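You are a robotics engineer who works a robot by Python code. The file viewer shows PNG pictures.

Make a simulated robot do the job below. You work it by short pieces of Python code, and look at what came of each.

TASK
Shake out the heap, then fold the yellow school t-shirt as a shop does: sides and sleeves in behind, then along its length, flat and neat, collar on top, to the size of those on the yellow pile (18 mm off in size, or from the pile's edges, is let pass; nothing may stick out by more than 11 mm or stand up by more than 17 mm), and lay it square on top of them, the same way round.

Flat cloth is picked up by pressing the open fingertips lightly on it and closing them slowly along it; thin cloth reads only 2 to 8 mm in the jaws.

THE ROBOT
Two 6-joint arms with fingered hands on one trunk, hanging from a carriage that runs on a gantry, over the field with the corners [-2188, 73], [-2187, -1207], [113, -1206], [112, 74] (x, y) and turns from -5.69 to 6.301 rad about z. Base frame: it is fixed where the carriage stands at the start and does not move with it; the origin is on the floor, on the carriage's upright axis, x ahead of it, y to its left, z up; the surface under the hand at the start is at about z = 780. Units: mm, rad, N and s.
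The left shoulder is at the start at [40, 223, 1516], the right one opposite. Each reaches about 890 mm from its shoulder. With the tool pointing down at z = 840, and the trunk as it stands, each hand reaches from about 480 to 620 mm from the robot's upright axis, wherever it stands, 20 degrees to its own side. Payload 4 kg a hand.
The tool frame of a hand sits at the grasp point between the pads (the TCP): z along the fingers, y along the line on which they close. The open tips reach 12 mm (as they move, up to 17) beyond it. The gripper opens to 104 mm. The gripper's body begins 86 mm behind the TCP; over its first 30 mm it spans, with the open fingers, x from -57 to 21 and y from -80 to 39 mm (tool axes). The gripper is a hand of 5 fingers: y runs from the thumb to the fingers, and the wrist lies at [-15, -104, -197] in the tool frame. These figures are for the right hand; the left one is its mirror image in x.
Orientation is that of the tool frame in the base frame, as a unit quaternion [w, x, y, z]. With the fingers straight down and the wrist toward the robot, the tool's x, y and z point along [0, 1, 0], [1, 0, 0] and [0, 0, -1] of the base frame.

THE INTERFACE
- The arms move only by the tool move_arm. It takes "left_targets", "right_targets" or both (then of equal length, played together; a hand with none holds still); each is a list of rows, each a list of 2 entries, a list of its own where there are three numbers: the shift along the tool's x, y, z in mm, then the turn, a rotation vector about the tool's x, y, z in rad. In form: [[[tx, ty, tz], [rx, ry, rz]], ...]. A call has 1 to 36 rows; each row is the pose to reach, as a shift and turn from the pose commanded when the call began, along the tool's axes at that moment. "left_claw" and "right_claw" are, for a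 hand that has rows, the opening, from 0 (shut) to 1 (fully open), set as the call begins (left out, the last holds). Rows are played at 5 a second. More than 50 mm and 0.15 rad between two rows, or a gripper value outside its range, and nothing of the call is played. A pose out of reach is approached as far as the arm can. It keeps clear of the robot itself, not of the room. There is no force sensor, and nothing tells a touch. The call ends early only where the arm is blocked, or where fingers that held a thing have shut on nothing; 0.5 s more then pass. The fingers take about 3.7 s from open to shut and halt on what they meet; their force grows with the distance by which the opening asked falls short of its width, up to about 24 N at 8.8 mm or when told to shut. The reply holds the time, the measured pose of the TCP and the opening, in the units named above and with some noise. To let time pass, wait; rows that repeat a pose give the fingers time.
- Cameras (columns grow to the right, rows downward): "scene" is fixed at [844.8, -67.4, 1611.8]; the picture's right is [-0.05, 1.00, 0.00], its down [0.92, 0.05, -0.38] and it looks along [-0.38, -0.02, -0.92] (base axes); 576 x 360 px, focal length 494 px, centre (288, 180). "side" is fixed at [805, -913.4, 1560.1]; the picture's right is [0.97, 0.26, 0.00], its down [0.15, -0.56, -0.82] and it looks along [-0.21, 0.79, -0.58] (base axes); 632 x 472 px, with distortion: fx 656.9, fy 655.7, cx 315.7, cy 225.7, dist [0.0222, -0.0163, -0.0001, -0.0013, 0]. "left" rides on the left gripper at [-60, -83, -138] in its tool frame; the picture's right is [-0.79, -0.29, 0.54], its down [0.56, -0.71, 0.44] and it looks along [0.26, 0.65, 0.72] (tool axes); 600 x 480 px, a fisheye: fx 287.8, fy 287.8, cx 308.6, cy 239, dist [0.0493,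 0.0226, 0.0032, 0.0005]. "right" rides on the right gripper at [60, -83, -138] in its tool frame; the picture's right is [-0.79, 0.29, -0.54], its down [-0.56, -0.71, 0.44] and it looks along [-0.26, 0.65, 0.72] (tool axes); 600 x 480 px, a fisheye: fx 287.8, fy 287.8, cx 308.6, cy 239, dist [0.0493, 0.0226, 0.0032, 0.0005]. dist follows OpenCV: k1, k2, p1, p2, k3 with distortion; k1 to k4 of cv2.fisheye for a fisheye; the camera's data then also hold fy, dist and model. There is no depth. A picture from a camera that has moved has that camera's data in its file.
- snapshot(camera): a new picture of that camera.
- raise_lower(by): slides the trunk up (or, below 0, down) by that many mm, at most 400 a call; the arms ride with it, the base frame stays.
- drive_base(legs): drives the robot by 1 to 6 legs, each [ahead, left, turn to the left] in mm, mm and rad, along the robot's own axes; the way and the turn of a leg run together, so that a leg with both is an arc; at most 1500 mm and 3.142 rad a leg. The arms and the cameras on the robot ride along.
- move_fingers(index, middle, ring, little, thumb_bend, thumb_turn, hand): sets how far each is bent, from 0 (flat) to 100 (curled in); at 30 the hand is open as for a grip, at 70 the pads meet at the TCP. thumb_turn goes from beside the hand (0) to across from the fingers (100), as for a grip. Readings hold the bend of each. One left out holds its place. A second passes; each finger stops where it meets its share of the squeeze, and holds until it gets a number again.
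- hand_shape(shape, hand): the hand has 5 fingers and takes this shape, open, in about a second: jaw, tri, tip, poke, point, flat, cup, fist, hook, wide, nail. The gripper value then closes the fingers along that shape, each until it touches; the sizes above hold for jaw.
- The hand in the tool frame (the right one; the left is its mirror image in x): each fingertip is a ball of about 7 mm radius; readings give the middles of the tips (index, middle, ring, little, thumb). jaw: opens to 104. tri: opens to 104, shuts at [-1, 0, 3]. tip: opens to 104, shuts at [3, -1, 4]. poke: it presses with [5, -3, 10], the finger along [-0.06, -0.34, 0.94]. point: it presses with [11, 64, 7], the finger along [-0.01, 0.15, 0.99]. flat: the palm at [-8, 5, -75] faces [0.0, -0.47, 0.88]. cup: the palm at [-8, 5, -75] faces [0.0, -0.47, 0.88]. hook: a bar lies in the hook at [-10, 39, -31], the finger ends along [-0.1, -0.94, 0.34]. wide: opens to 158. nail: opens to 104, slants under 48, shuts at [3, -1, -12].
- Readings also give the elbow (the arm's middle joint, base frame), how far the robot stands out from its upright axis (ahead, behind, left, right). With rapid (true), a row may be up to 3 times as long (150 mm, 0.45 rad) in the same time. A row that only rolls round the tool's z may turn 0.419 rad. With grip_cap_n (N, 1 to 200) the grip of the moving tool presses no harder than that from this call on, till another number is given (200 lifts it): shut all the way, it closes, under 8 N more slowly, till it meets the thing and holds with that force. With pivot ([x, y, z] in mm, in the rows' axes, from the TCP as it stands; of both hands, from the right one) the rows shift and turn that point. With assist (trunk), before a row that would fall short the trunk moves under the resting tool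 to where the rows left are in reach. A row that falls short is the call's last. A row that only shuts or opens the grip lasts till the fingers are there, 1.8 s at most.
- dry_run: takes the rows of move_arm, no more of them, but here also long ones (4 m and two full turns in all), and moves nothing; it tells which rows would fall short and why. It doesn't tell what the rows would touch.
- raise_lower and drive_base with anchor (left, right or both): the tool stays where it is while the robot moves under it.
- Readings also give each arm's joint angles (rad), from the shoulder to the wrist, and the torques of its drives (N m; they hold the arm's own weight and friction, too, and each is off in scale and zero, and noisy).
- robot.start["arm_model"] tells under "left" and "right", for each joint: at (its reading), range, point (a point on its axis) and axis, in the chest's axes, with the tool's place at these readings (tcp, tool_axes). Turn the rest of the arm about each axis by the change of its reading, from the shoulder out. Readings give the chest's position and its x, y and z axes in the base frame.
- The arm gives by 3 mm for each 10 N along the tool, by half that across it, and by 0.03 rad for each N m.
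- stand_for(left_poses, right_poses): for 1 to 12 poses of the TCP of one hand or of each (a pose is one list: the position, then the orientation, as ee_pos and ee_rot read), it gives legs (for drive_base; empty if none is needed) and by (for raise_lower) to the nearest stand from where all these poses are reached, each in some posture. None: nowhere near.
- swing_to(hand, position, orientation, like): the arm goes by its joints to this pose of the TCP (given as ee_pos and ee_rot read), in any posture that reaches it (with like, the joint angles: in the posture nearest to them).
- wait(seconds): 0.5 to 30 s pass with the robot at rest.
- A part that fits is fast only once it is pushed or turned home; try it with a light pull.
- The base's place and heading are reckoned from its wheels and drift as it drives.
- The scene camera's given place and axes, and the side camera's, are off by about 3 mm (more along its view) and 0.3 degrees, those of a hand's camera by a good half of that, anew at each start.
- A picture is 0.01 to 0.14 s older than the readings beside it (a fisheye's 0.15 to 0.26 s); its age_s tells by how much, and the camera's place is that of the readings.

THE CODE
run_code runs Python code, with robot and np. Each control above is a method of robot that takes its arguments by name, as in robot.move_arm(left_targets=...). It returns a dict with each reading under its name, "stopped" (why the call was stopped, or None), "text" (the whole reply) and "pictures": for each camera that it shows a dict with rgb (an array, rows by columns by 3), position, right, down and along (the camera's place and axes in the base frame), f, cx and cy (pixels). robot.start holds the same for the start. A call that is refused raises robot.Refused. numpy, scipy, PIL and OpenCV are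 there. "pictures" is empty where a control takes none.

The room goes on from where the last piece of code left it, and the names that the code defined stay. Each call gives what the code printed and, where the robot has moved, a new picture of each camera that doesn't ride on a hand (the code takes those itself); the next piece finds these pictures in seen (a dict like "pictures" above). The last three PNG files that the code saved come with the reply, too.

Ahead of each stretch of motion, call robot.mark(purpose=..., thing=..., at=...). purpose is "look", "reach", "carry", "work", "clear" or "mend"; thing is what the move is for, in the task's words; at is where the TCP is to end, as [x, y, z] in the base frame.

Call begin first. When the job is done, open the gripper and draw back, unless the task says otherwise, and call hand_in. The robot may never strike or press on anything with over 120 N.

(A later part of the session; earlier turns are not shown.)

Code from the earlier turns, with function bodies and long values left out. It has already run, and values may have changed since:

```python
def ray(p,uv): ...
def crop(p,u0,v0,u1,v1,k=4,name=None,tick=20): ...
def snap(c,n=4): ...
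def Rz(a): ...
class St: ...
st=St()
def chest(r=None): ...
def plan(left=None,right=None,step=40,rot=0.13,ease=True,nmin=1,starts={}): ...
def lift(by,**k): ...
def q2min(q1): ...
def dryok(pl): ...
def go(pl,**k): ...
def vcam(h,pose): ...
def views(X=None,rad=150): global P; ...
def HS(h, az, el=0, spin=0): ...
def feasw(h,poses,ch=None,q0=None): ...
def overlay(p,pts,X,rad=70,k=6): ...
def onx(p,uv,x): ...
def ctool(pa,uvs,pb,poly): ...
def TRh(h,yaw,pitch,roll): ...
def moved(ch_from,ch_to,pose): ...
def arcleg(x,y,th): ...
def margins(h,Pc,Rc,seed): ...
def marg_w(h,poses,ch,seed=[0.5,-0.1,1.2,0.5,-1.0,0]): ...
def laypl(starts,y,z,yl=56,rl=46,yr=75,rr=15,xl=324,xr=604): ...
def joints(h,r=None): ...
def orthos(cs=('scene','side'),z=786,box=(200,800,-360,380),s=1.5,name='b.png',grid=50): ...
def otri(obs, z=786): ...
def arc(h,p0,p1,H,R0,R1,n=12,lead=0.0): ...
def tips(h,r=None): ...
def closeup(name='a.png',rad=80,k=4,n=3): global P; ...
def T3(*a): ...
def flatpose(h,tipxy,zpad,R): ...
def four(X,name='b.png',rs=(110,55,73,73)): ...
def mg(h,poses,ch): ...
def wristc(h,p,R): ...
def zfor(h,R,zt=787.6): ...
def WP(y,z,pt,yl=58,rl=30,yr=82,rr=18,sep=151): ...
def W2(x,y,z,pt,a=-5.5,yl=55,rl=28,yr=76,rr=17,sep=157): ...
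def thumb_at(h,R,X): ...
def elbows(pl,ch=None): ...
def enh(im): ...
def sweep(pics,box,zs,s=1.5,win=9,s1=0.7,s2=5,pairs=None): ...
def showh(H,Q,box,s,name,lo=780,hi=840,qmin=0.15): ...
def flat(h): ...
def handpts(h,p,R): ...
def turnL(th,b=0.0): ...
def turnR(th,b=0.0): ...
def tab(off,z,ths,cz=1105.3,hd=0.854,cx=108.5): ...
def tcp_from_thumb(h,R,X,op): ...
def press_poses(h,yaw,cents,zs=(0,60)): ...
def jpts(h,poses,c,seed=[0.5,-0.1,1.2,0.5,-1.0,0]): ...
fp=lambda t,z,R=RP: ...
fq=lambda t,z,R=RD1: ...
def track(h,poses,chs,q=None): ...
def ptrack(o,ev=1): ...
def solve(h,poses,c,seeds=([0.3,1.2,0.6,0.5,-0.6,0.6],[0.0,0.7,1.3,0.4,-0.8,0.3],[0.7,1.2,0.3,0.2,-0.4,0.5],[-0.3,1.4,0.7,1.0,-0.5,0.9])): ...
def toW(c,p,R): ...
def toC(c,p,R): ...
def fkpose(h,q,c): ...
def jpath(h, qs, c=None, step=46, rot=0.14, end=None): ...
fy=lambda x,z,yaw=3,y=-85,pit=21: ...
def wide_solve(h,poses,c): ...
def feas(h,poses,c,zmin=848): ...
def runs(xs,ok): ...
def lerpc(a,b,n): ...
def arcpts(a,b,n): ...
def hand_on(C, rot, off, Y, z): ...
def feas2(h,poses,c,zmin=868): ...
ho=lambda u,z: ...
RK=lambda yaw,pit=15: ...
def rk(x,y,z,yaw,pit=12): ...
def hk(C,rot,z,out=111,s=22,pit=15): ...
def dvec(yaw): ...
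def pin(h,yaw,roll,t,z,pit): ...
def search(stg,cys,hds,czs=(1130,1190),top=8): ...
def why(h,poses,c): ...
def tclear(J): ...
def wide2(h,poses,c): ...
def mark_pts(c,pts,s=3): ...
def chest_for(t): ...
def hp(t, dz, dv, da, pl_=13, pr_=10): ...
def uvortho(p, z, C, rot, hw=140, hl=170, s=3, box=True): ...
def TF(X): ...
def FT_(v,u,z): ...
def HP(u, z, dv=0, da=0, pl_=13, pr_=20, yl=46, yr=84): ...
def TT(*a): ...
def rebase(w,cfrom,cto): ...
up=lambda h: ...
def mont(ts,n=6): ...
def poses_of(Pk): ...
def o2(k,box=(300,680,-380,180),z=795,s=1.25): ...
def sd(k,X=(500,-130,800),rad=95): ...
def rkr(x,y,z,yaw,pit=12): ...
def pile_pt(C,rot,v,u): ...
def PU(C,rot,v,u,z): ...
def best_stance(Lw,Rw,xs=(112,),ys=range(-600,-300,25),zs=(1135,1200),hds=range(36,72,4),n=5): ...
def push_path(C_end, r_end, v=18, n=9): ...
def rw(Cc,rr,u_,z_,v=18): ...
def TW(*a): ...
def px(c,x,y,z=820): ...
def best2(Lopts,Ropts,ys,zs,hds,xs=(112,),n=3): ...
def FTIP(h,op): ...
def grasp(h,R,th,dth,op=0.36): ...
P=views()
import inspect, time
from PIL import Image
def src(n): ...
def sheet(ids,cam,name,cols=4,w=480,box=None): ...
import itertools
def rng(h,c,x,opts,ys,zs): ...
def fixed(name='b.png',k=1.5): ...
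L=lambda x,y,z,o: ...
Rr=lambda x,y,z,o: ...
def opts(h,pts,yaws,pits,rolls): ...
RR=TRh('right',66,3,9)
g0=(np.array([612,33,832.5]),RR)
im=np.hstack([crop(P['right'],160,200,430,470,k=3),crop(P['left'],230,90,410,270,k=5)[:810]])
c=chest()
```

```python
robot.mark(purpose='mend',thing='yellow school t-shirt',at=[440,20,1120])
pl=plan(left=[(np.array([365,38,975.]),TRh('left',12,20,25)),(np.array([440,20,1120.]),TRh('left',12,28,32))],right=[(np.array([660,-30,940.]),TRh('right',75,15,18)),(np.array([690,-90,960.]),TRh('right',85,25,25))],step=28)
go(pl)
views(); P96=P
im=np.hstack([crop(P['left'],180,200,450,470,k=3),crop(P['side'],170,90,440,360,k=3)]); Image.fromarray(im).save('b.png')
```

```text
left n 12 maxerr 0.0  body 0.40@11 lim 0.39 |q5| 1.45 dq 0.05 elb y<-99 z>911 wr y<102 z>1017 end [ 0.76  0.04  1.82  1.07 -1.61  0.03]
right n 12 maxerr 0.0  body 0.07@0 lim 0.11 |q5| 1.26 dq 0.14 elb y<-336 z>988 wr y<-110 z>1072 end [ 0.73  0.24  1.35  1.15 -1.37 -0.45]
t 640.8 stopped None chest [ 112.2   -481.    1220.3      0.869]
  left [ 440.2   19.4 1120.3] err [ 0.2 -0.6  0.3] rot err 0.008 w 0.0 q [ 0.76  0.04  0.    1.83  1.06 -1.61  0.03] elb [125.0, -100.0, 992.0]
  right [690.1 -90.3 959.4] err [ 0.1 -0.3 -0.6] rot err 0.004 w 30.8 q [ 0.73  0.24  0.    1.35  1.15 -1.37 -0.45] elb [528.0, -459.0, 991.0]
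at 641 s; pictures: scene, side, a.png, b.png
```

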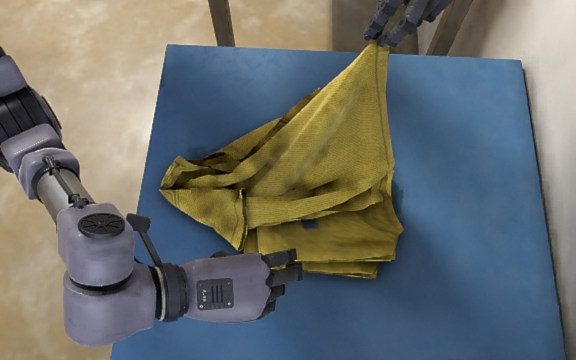

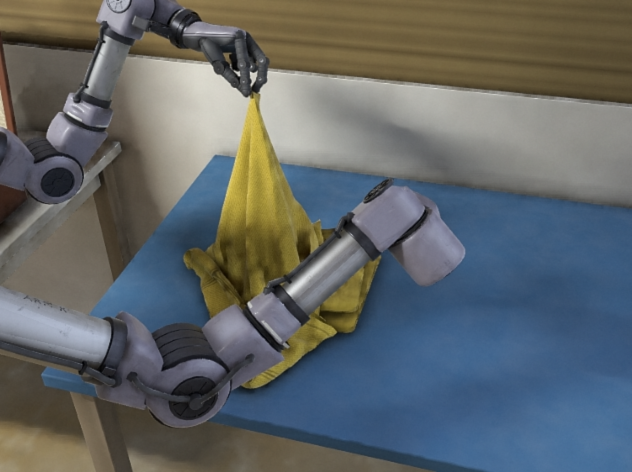

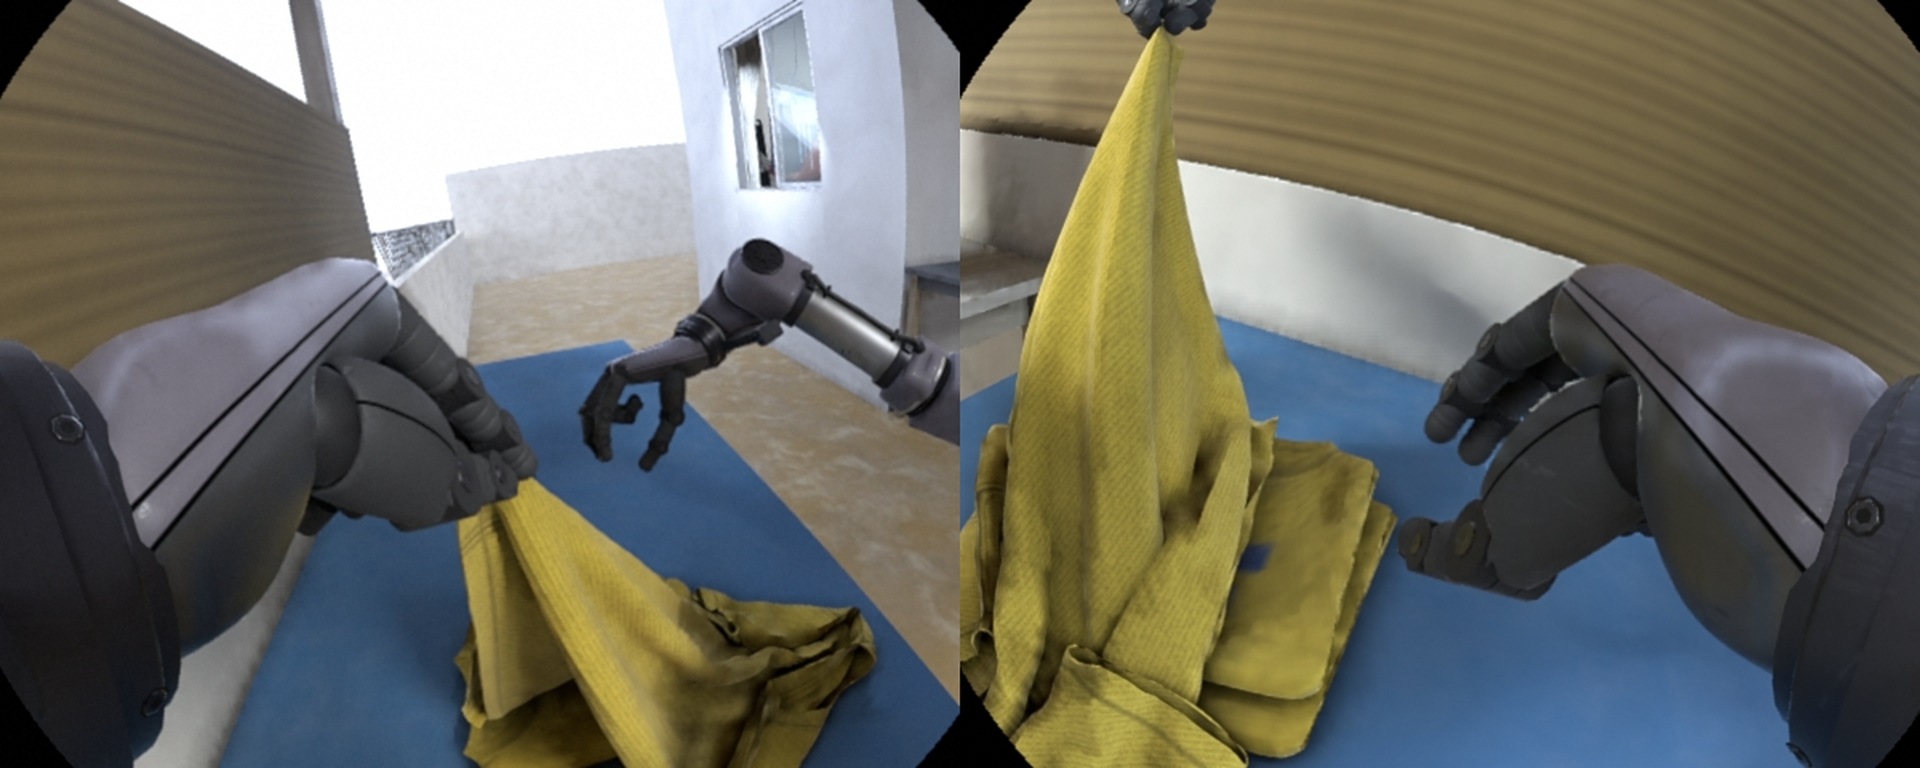

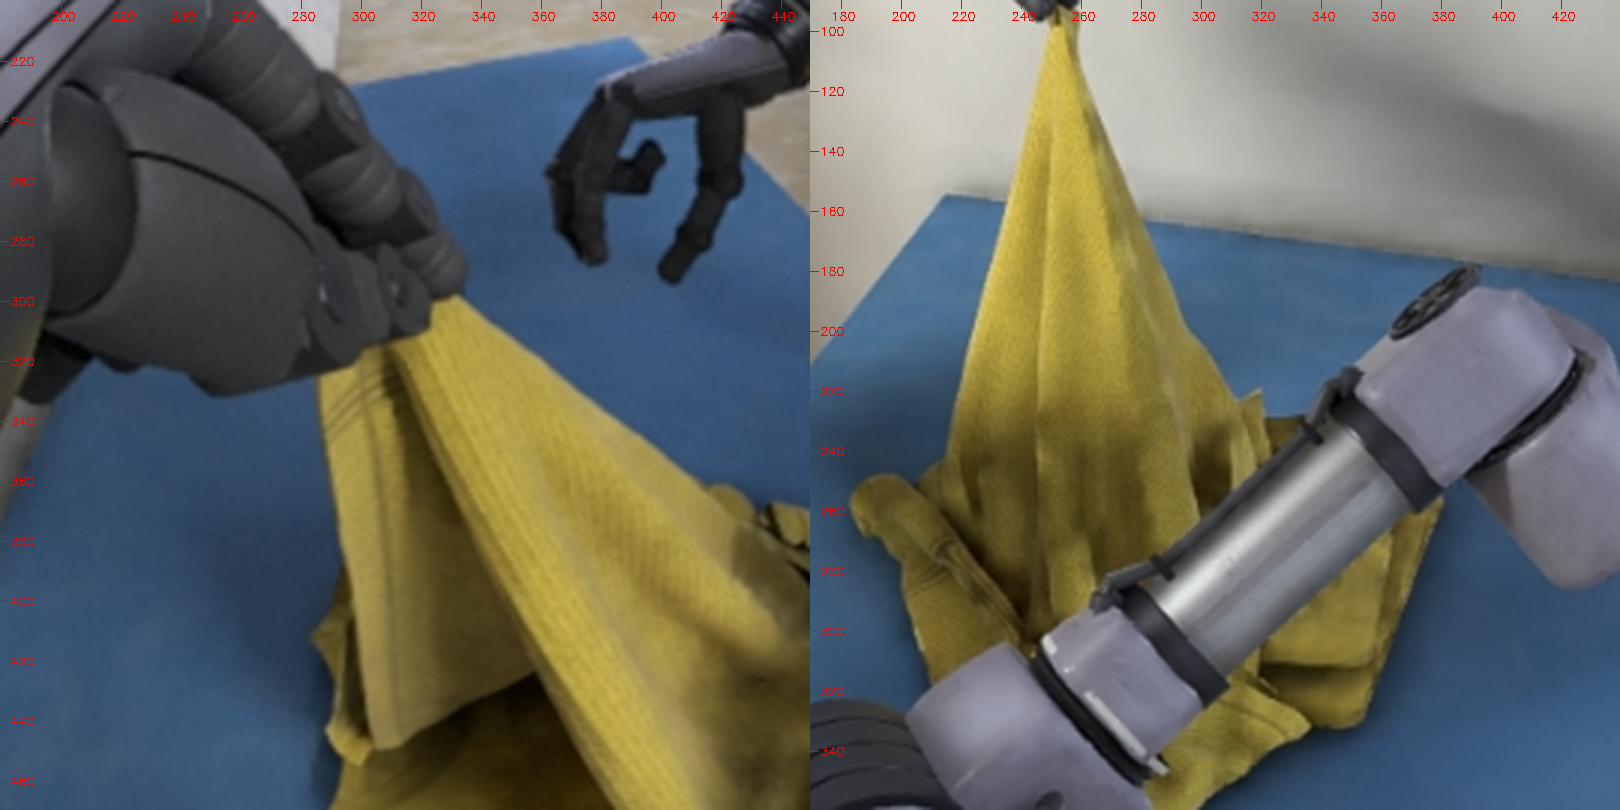

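```python
robot.mark(purpose='mend',thing='yellow school t-shirt',at=[440,10,1400])
lift(200)
pl=plan(left=[(np.array([440,10,1400.]),TRh('left',12,38,35))],right=[(np.array([640,-60,1060.]),TRh('right',85,30,32))],step=25)
go(pl)
views(); P97=P
im=np.hstack([crop(P['right'],0,0,360,480,k=2),crop(P['side'],150,0,450,320,k=3)]); Image.fromarray(im).save('b.png')
```

```text
t 644.0 stopped None chest [ 112.3   -480.9   1420.2      0.869]
  left [ 439.9   19.3 1319.5] err [0. 0. 0.] rot err 0.000 w 0.0 q [ 0.76  0.04  0.    1.83  1.06 -1.61  0.03] elb [124.0, -100.0, 1192.0]
  right [ 690.   -90.4 1159.1] err [0. 0. 0.] rot err 0.000 w 30.8 q [ 0.73  0.24  0.    1.35  1.15 -1.37 -0.45] elb [528.0, -459.0, 1190.0]
left n 6 maxerr 0.0  body 0.40@0 lim 0.41 |q5| 1.51 dq 0.03 elb y<-78 z>1193 wr y<98 z>1416 end [ 0.83  0.08  1.87  1.2  -1.51  0.09]
right n 6 maxerr 0.0  body 0.47@5 lim 0.55 |q5| 1.23 dq 0.07 elb y<-450 z>1171 wr y<-240 z>1146 end [ 0.66  0.15  1.1   1.3  -1.23 -0.74]
t 645.8 stopped None chest [ 112.3   -481.    1420.2      0.869]
  left [ 439.9   10.1 1400.3] err [-0.1  0.1  0.3] rot err 0.004 w 0.0 q [ 0.84  0.09  0.    1.87  1.21 -1.5   0.09] elb [122.0, -77.0, 1213.0]
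  right [ 639.9  -60.  1060.7] err [-0.1  0.   0.7] rot err 0.006 w 30.8 q [ 0.66  0.15  0.    1.11  1.3  -1.23 -0.73] elb [498.0, -450.0, 1170.0]
at 646 s; pictures: scene, side, a.png, b.png
```

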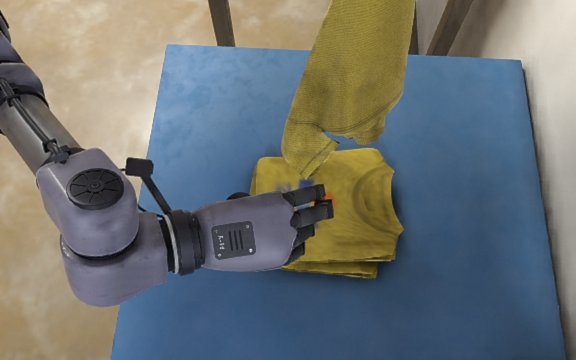

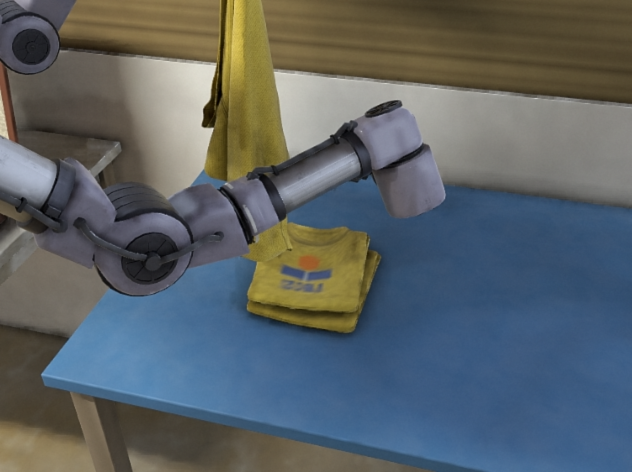

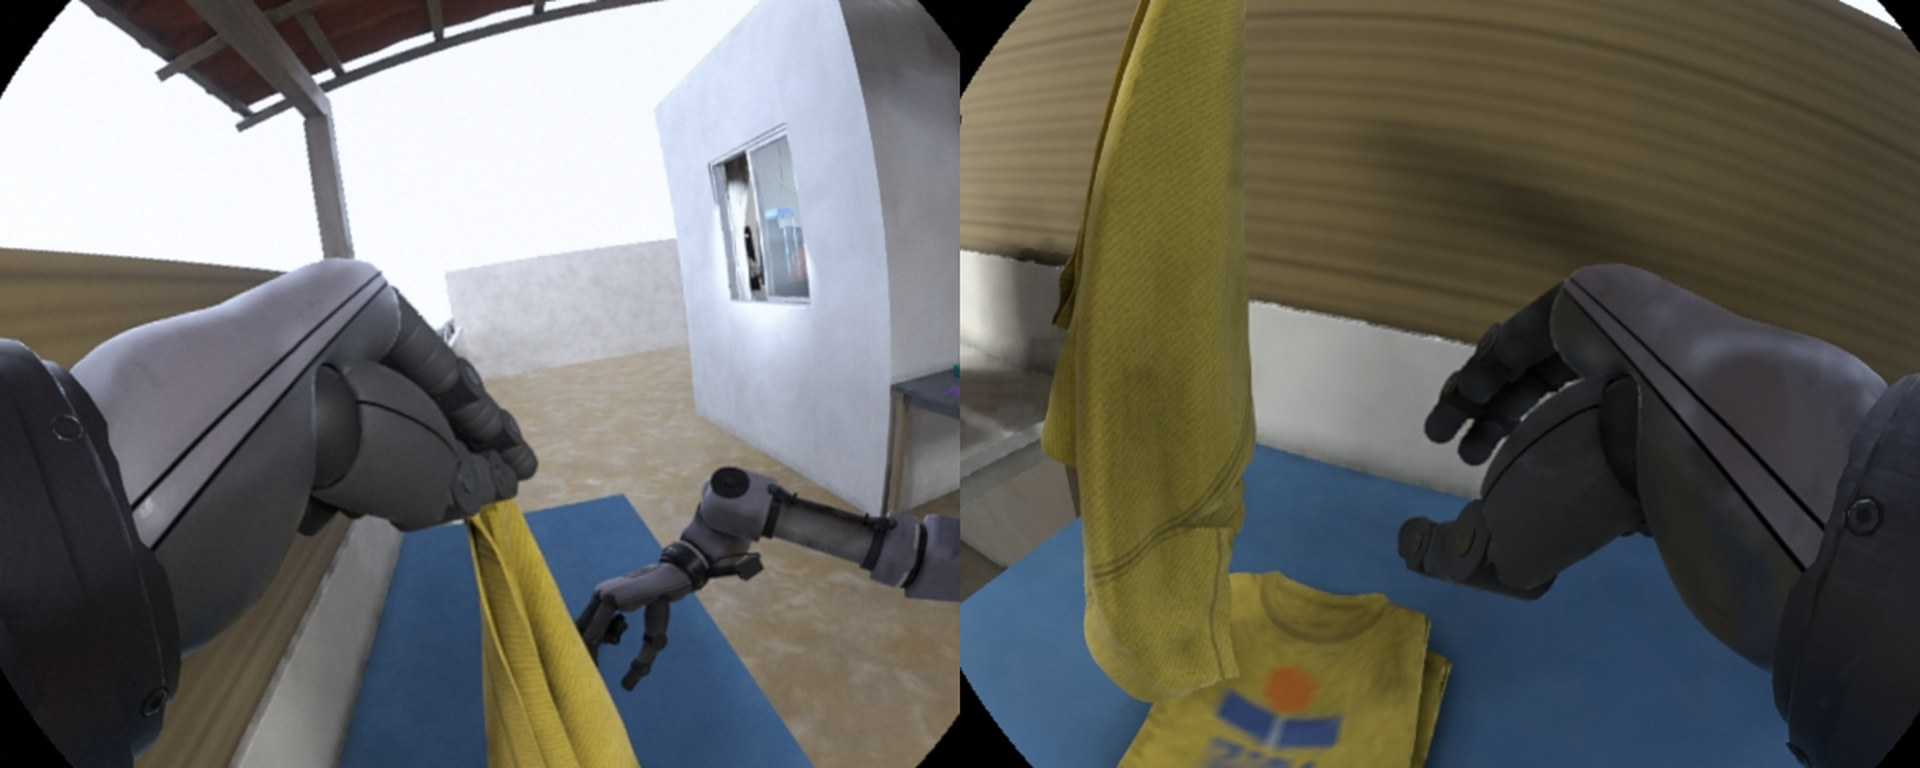

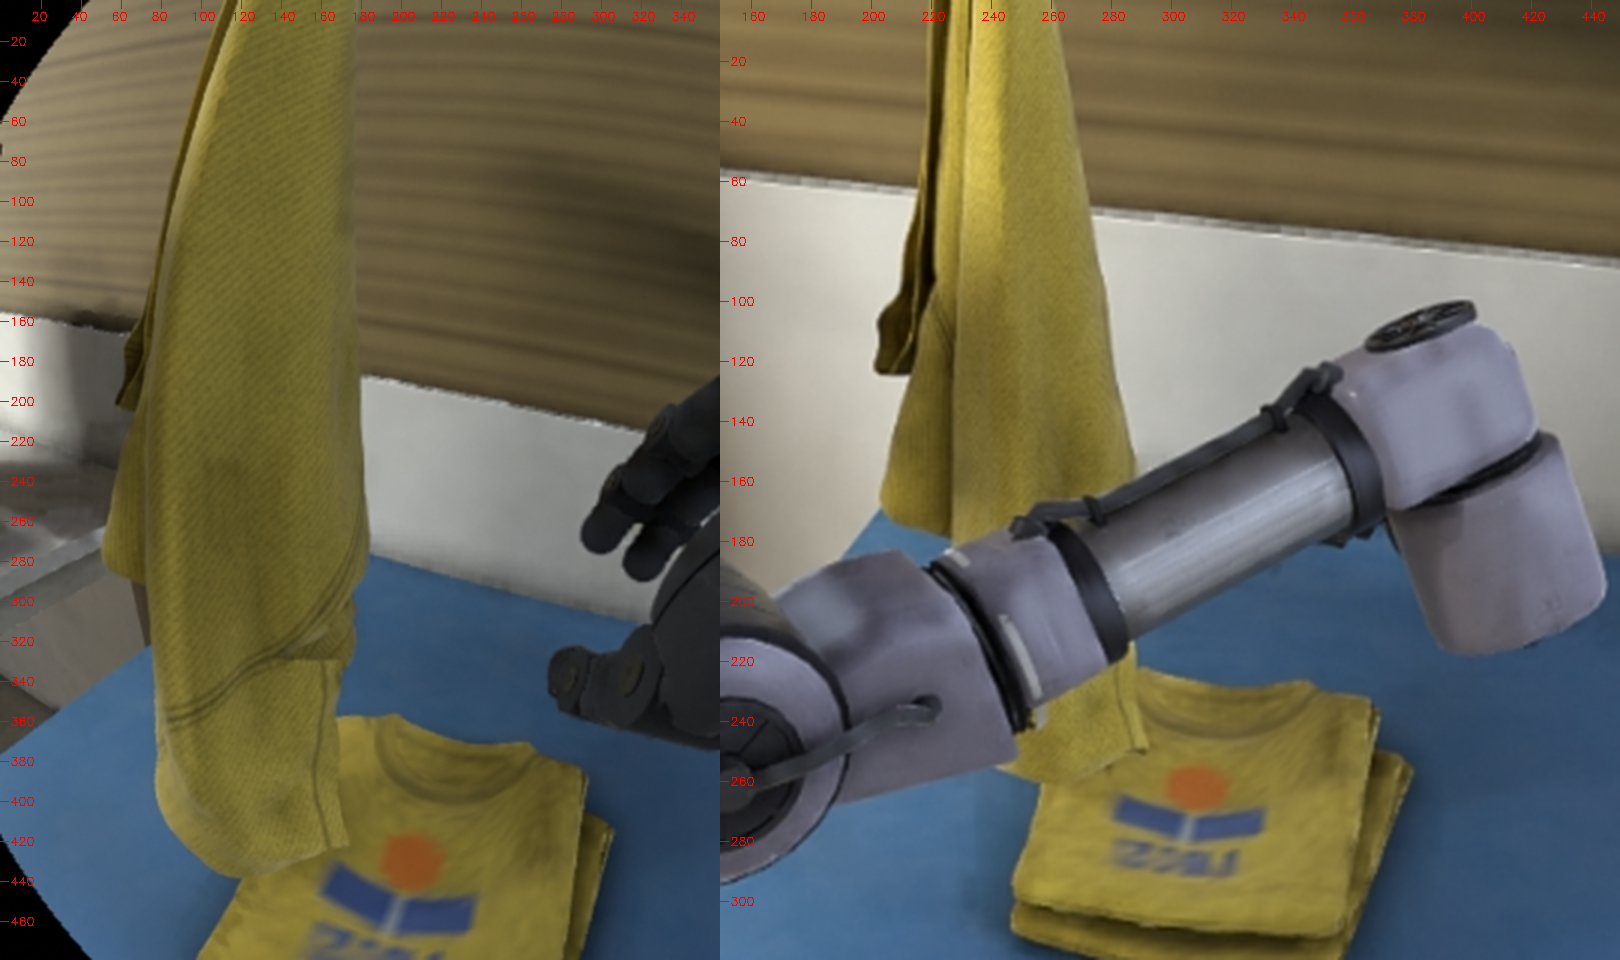

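```python
views(); P97=P
im=np.hstack([crop(P['right'],30,110,130,240,k=8),crop(P['side'],180,40,280,170,k=8)]); Image.fromarray(im).save('b.png')
print(TW(('side',201,123),('right',58,201)), TW(('side',213,124),('right',66,204)))
print(TW(('side',203,167),('right',51,281)))
```

```text
(array([ 369.3,   -9.2, 1066.4]), array([3.8, 3.8])) (array([ 393.4,  -16.2, 1069.8]), array([5., 5.]))
(array([379.8, -38.5, 994.8]), array([8.7, 8.7]))
at 649 s; pictures: a.png, b.png
```

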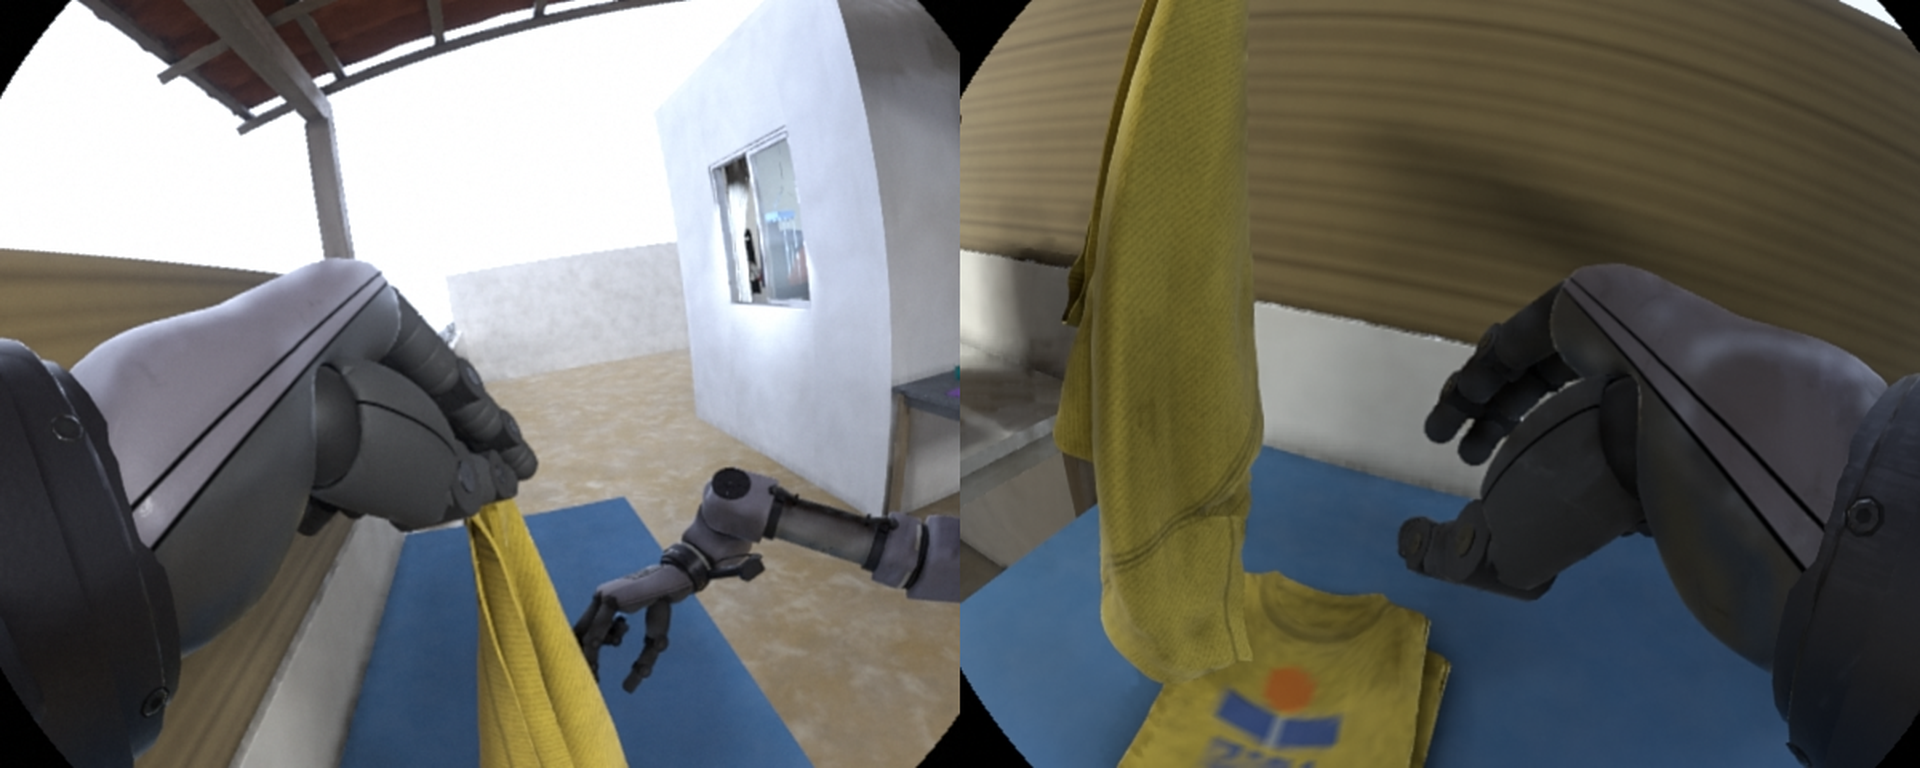

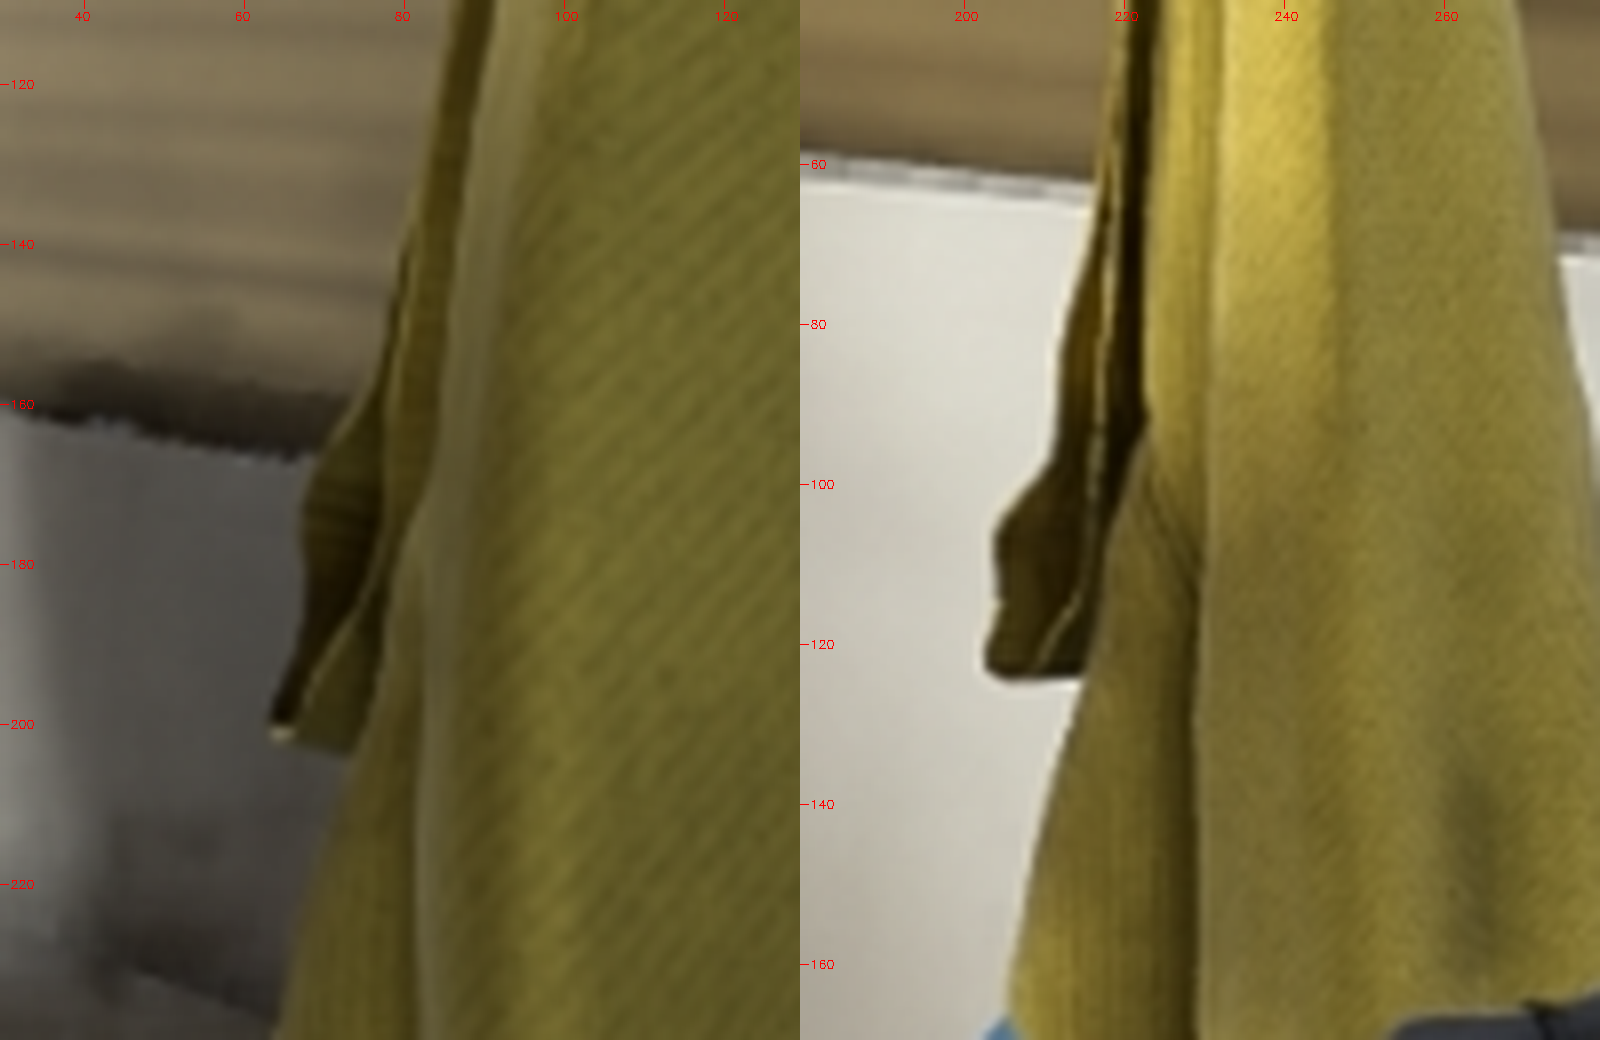

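```python
Ps=[]
for i in range(3):
    Ps.append({c:snap(c,1) for c in ('side','right')})
    time.sleep(0.4)
ims=[]
for p in Ps: ims.append(np.vstack([crop(p['right'],40,140,110,220,k=6),crop(p['side'],185,70,255,150,k=6)]))
Image.fromarray(np.hstack(ims)).save('b.png')
print(P['right']['position'].round())
H=np.array(st.r['left_ee_pos'])
for nm,a,b in [('seam',(204,106),(67,172)),('bottom',(203,122),(64,201))]:
    print(nm,TW(('side',*a),('right',*b)))
    for c,uv in (('side',a),('right',b)):
        d=ray(P[c],np.array(uv,float)); o=P[c]['position']
        pts=[o+d*(y-o[1])/d[1] for y in (-40,0,40,80)]
        print('  ',c,[(q.round().tolist(),round(float(np.linalg.norm(q-H)))) for q in pts])
```

```text
[ 649. -208. 1149.]
seam (array([ 373.5,    0.8, 1094.6]), array([2.4, 2.4]))
   side [([394.0, -40.0, 1118.0], 291), ([375.0, -0.0, 1098.0], 310), ([356.0, 40.0, 1077.0], 335), ([337.0, 80.0, 1057.0], 365)]
   right [([425.0, -40.0, 1103.0], 302), ([372.0, 0.0, 1093.0], 315), ([319.0, 40.0, 1082.0], 342), ([266.0, 80.0, 1071.0], 379)]
bottom (array([ 369.4,   -1.5, 1064.7]), array([3.7, 3.7]))
   side [([389.0, -40.0, 1090.0], 319), ([370.0, -0.0, 1068.0], 340), ([351.0, 40.0, 1047.0], 366), ([332.0, 80.0, 1025.0], 397)]
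   right [([419.0, -40.0, 1077.0], 328), ([364.0, 0.0, 1060.0], 349), ([310.0, 40.0, 1043.0], 381), ([255.0, 80.0, 1026.0], 423)]
at 649 s; pictures: b.png
```

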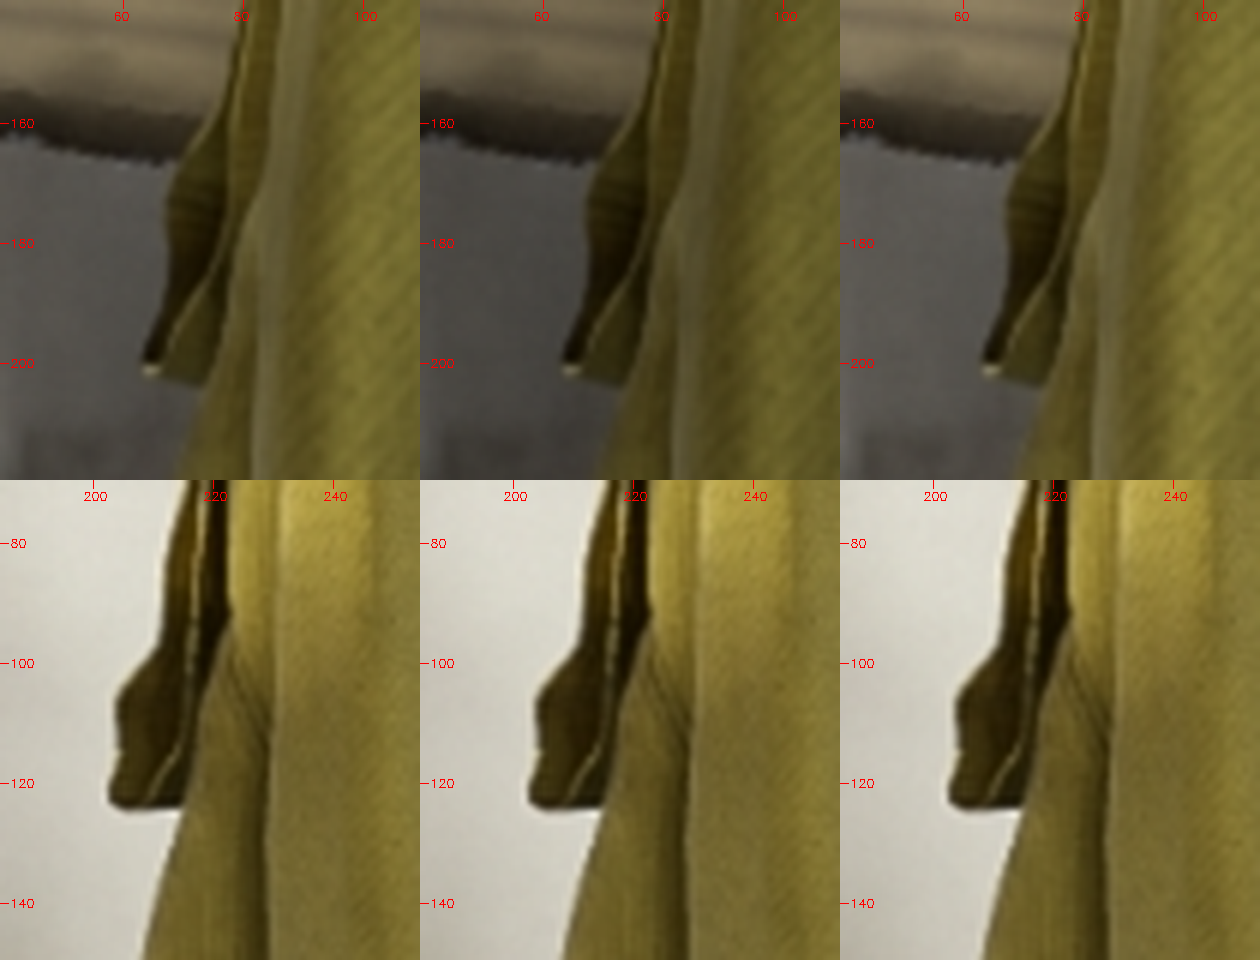

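```python
c=chest(); res=[]
for cz in (1420,1340):
  c2=(c[0],c[1],cz,c[3])
  for Hx,Hy in itertools.product((400,440,480,520,560),(-60,0,60,120)):
    for phi in (30,45,60,75):
        H=np.array([Hx,Hy,1400.]); S=H+Rz(np.radians(phi))@np.array([-66,-10,-305.])
        ol=[(12+phi,p,r) for p in (25,38) for r in (35,50,60)]
        ml=feas2('left',[(H,TRh('left',*o)) for o in ol],c2)[0]
        if ml.max()<0.05: continue
        orr=[(phi-25+dy,0,r) for dy in (0,) for r in (60,75,90)]
        mr=[]
        for o in orr:
            R=TRh('right',*o); mr.append(feas2('right',[(S+R[:,2]*12,R),(S-R[:,2]*60,R)],c2)[0].min())
        mr=np.array(mr)
        res.append((round(float(min(ml.max(),mr.max())),2),cz,Hx,Hy,phi,ol[ml.argmax()],ml.round(2).tolist(),orr[mr.argmax()],mr.round(2).tolist()))
res.sort(key=lambda r:-r[0])
for r_ in res[:14]: print(r_)
```

```text
(0.09, 1420, 560, 120, 60, (72, 25, 60), [-1.0, 0.04, 0.09, -1.0, -1.0, 0.09], (35, 0, 90), [-0.31, -0.14, 0.09])
(-0.13, 1340, 560, 120, 60, (72, 25, 60), [-1.0, 0.05, 0.1, -1.0, 0.02, 0.09], (35, 0, 90), [-1.0, -0.27, -0.13])
(-0.25, 1420, 520, 120, 60, (72, 25, 60), [-1.0, 0.08, 0.14, -1.0, 0.05, 0.14], (35, 0, 90), [-1.0, -1.0, -0.25])
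(-0.55, 1420, 560, 60, 45, (57, 38, 60), [-1.0, 0.04, 0.11, -1.0, -0.04, 0.11], (20, 0, 90), [-1.0, -1.0, -0.55])
(-1.0, 1420, 400, -60, 30, (42, 25, 60), [-1.0, 0.16, 0.19, -1.0, 0.09, 0.17], (5, 0, 60), [-1.0, -1.0, -1.0])
(-1.0, 1420, 400, 0, 30, (42, 25, 60), [0.15, 0.32, 0.35, 0.19, 0.27, 0.33], (5, 0, 60), [-1.0, -1.0, -1.0])
(-1.0, 1420, 400, 0, 45, (57, 25, 60), [-1.0, 0.13, 0.23, -1.0, -0.02, 0.2], (20, 0, 60), [-1.0, -1.0, -1.0])
(-1.0, 1420, 400, 60, 30, (42, 25, 60), [0.3, 0.5, 0.55, 0.38, 0.45, 0.53], (5, 0, 60), [-1.0, -1.0, -1.0])
(-1.0, 1420, 400, 60, 45, (57, 25, 60), [0.18, 0.37, 0.39, 0.14, 0.33, 0.37], (20, 0, 60), [-1.0, -1.0, -1.0])
(-1.0, 1420, 400, 60, 60, (72, 25, 60), [-1.0, 0.09, 0.21, -1.0, -0.14, 0.21], (35, 0, 60), [-1.0, -1.0, -1.0])
(-1.0, 1420, 400, 120, 30, (42, 38, 50), [0.43, 0.62, 0.65, 0.56, 0.66, 0.54], (5, 0, 60), [-1.0, -1.0, -1.0])
(-1.0, 1420, 400, 120, 45, (57, 25, 60), [0.37, 0.53, 0.58, 0.36, 0.51, 0.56], (20, 0, 60), [-1.0, -1.0, -1.0])
(-1.0, 1420, 400, 120, 60, (72, 25, 60), [0.16, 0.32, 0.42, 0.11, 0.3, 0.41], (35, 0, 60), [-1.0, -1.0, -1.0])
(-1.0, 1420, 400, 120, 75, (87, 25, 60), [-1.0, 0.08, 0.17, -1.0, -0.16, 0.1], (50, 0, 60), [-1.0, -1.0, -1.0])
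at 649 s; pictures: none, as the robot has not moved
```

```python
c=chest(); res=[]
Hs=[(x,y) for x in (480,540,600,660) for y in (0,60,120,180)]
for cz in (1420,1500):
  c2=(c[0],c[1],cz,c[3])
  for phi in (30,45,60,75):
    ol=[(12+phi,p,r) for p in (25,40) for r in (35,50,65)]
    ml=feas2('left',[(np.array([x,y,1400.]),TRh('left',*o)) for x,y in Hs for o in ol],c2)[0].reshape(len(Hs),-1)
    orr=[(phi-5+dy,0,r) for dy in (-20,0,15) for r in (60,80,100,115)]
    ps=[]
    for x,y in Hs:
        S=np.array([x,y,1400.])+Rz(np.radians(phi))@np.array([-66,-10,-305.])
        for o in orr:
            R=TRh('right',*o); ps+= [(S+R[:,2]*12,R),(S-R[:,2]*50,R)]
    mr=feas2('right',ps,c2)[0].reshape(len(Hs),-1,2).min(2)
    for i,(x,y) in enumerate(Hs):
        for j in range(3):
            m=mr[i,j*4:j*4+4]
            res.append((round(float(min(ml[i].max(),m.max())),2),cz,x,y,phi,ol[ml[i].argmax()],round(float(ml[i].max()),2),orr[j*4+m.argmax()],m.round(2).tolist()))
res.sort(key=lambda r:-r[0])
for r_ in res[:22]: print(r_)
```

```text
(0.27, 1500, 600, 60, 30, (42, 40, 65), 0.27, (40, 0, 80), [0.04, 0.28, -1.0, -1.0])
(0.26, 1500, 600, 120, 45, (57, 40, 65), 0.26, (40, 0, 80), [0.17, 0.29, -1.0, -1.0])
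(0.25, 1500, 600, 120, 30, (42, 40, 65), 0.38, (40, 0, 80), [0.14, 0.25, -1.0, -1.0])
(0.24, 1420, 600, 120, 45, (57, 40, 65), 0.24, (55, 0, 80), [0.23, 0.32, -1.0, -1.0])
(0.22, 1420, 660, 120, 30, (42, 40, 50), 0.22, (40, 0, 80), [0.21, 0.3, -1.0, -1.0])
(0.22, 1420, 600, 120, 45, (57, 40, 65), 0.24, (40, 0, 80), [0.07, 0.22, 0.02, -1.0])
(0.22, 1500, 660, 60, 30, (42, 40, 65), 0.22, (40, 0, 80), [0.29, 0.39, -1.0, -1.0])
(0.21, 1420, 540, 120, 45, (57, 40, 65), 0.32, (55, 0, 80), [0.03, 0.21, -0.01, -1.0])
(0.21, 1420, 600, 180, 45, (57, 40, 65), 0.35, (40, 0, 80), [0.11, 0.21, -1.0, -1.0])
(0.21, 1420, 480, 120, 60, (72, 40, 65), 0.25, (70, 0, 80), [0.1, 0.21, -1.0, -1.0])
(0.21, 1500, 660, 120, 30, (42, 40, 50), 0.23, (40, 0, 60), [0.21, -1.0, -1.0, -1.0])
(0.21, 1500, 660, 120, 45, (57, 40, 65), 0.21, (40, 0, 60), [0.28, -1.0, -1.0, -1.0])
(0.2, 1420, 660, 60, 30, (42, 40, 65), 0.2, (40, 0, 80), [0.26, 0.35, -0.04, -1.0])
(0.2, 1420, 600, 180, 60, (72, 40, 65), 0.21, (35, 0, 80), [0.1, 0.2, -1.0, -1.0])
(0.2, 1500, 540, 60, 45, (57, 40, 65), 0.2, (55, 0, 80), [0.09, 0.29, -1.0, -1.0])
(0.19, 1420, 600, 120, 30, (42, 40, 65), 0.36, (40, 0, 80), [-0.02, 0.19, 0.02, -1.0])
(0.19, 1420, 660, 120, 45, (57, 40, 65), 0.19, (40, 0, 80), [0.24, 0.33, -1.0, -1.0])
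(0.19, 1420, 660, 120, 45, (57, 40, 65), 0.19, (55, 0, 60), [0.21, -1.0, -1.0, -1.0])
(0.19, 1420, 480, 120, 60, (72, 40, 65), 0.25, (55, 0, 100), [-1.0, -0.07, 0.19, -1.0])
(0.19, 1500, 660, 60, 30, (42, 40, 65), 0.22, (25, 0, 80), [0.07, 0.19, -1.0, -1.0])
(0.19, 1500, 480, 120, 60, (72, 40, 65), 0.27, (55, 0, 80), [-0.19, 0.19, -1.0, -1.0])
(0.18, 1420, 600, 60, 30, (42, 40, 65), 0.25, (40, 0, 80), [-0.08, 0.18, 0.14, -0.41])
at 649 s; pictures: none, as the robot has not moved
```

```python
robot.mark(purpose='reach',thing='yellow school t-shirt',at=[645,0,1112])
RLh=TRh('left',60,40,62); RRg=TRh('right',42,0,80)
pl=plan(left=[(np.array([510,95,1402.]),TRh('left',34,39,50)),(np.array([595,150,1400.]),RLh)],right=[(np.array([660,-45,1090.]),TRh('right',65,15,55)),(np.array([648,-5,1112.]),RRg)],step=18,rot=0.09)
go(pl,rc=0.22)
robot.wait(seconds=1.0)
views(); P98=P
im=np.hstack([crop(P['right'],100,100,420,420,k=3),crop(P['side'],230,0,470,240,k=4)]); Image.fromarray(im).save('b.png')
```

```text
left n 14 maxerr 0.0  body 0.25@13 lim 0.26 |q5| 0.76 dq 0.07 elb y<-75 z>1214 wr y<142 z>1394 end [ 0.99 -0.15  1.25  0.75 -0.76  0.12]
right n 14 maxerr 0.0  body 0.37@13 lim 0.48 |q5| 0.88 dq 0.09 elb y<-438 z>1155 wr y<-221 z>1131 end [ 0.6   0.07  1.17  1.27 -0.88  0.29]
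t 651.8 stopped None chest [ 112.3   -481.    1420.2      0.869]
  left [ 595.4  149.5 1399.9] err [ 0.4 -0.5 -0.1] rot err 0.006 w 0.0 q [ 1.   -0.15  0.    1.25  0.75 -0.77  0.11] elb [201.0, -108.0, 1260.0]
  right [ 648.2   -4.8 1113.4] err [0.2 0.2 1.4] rot err 0.003 w 23.6 q [ 0.6   0.08  0.    1.18  1.26 -0.88  0.3 ] elb [470.0, -443.0, 1155.0]
at 653 s; pictures: scene, side, a.png, b.png
```

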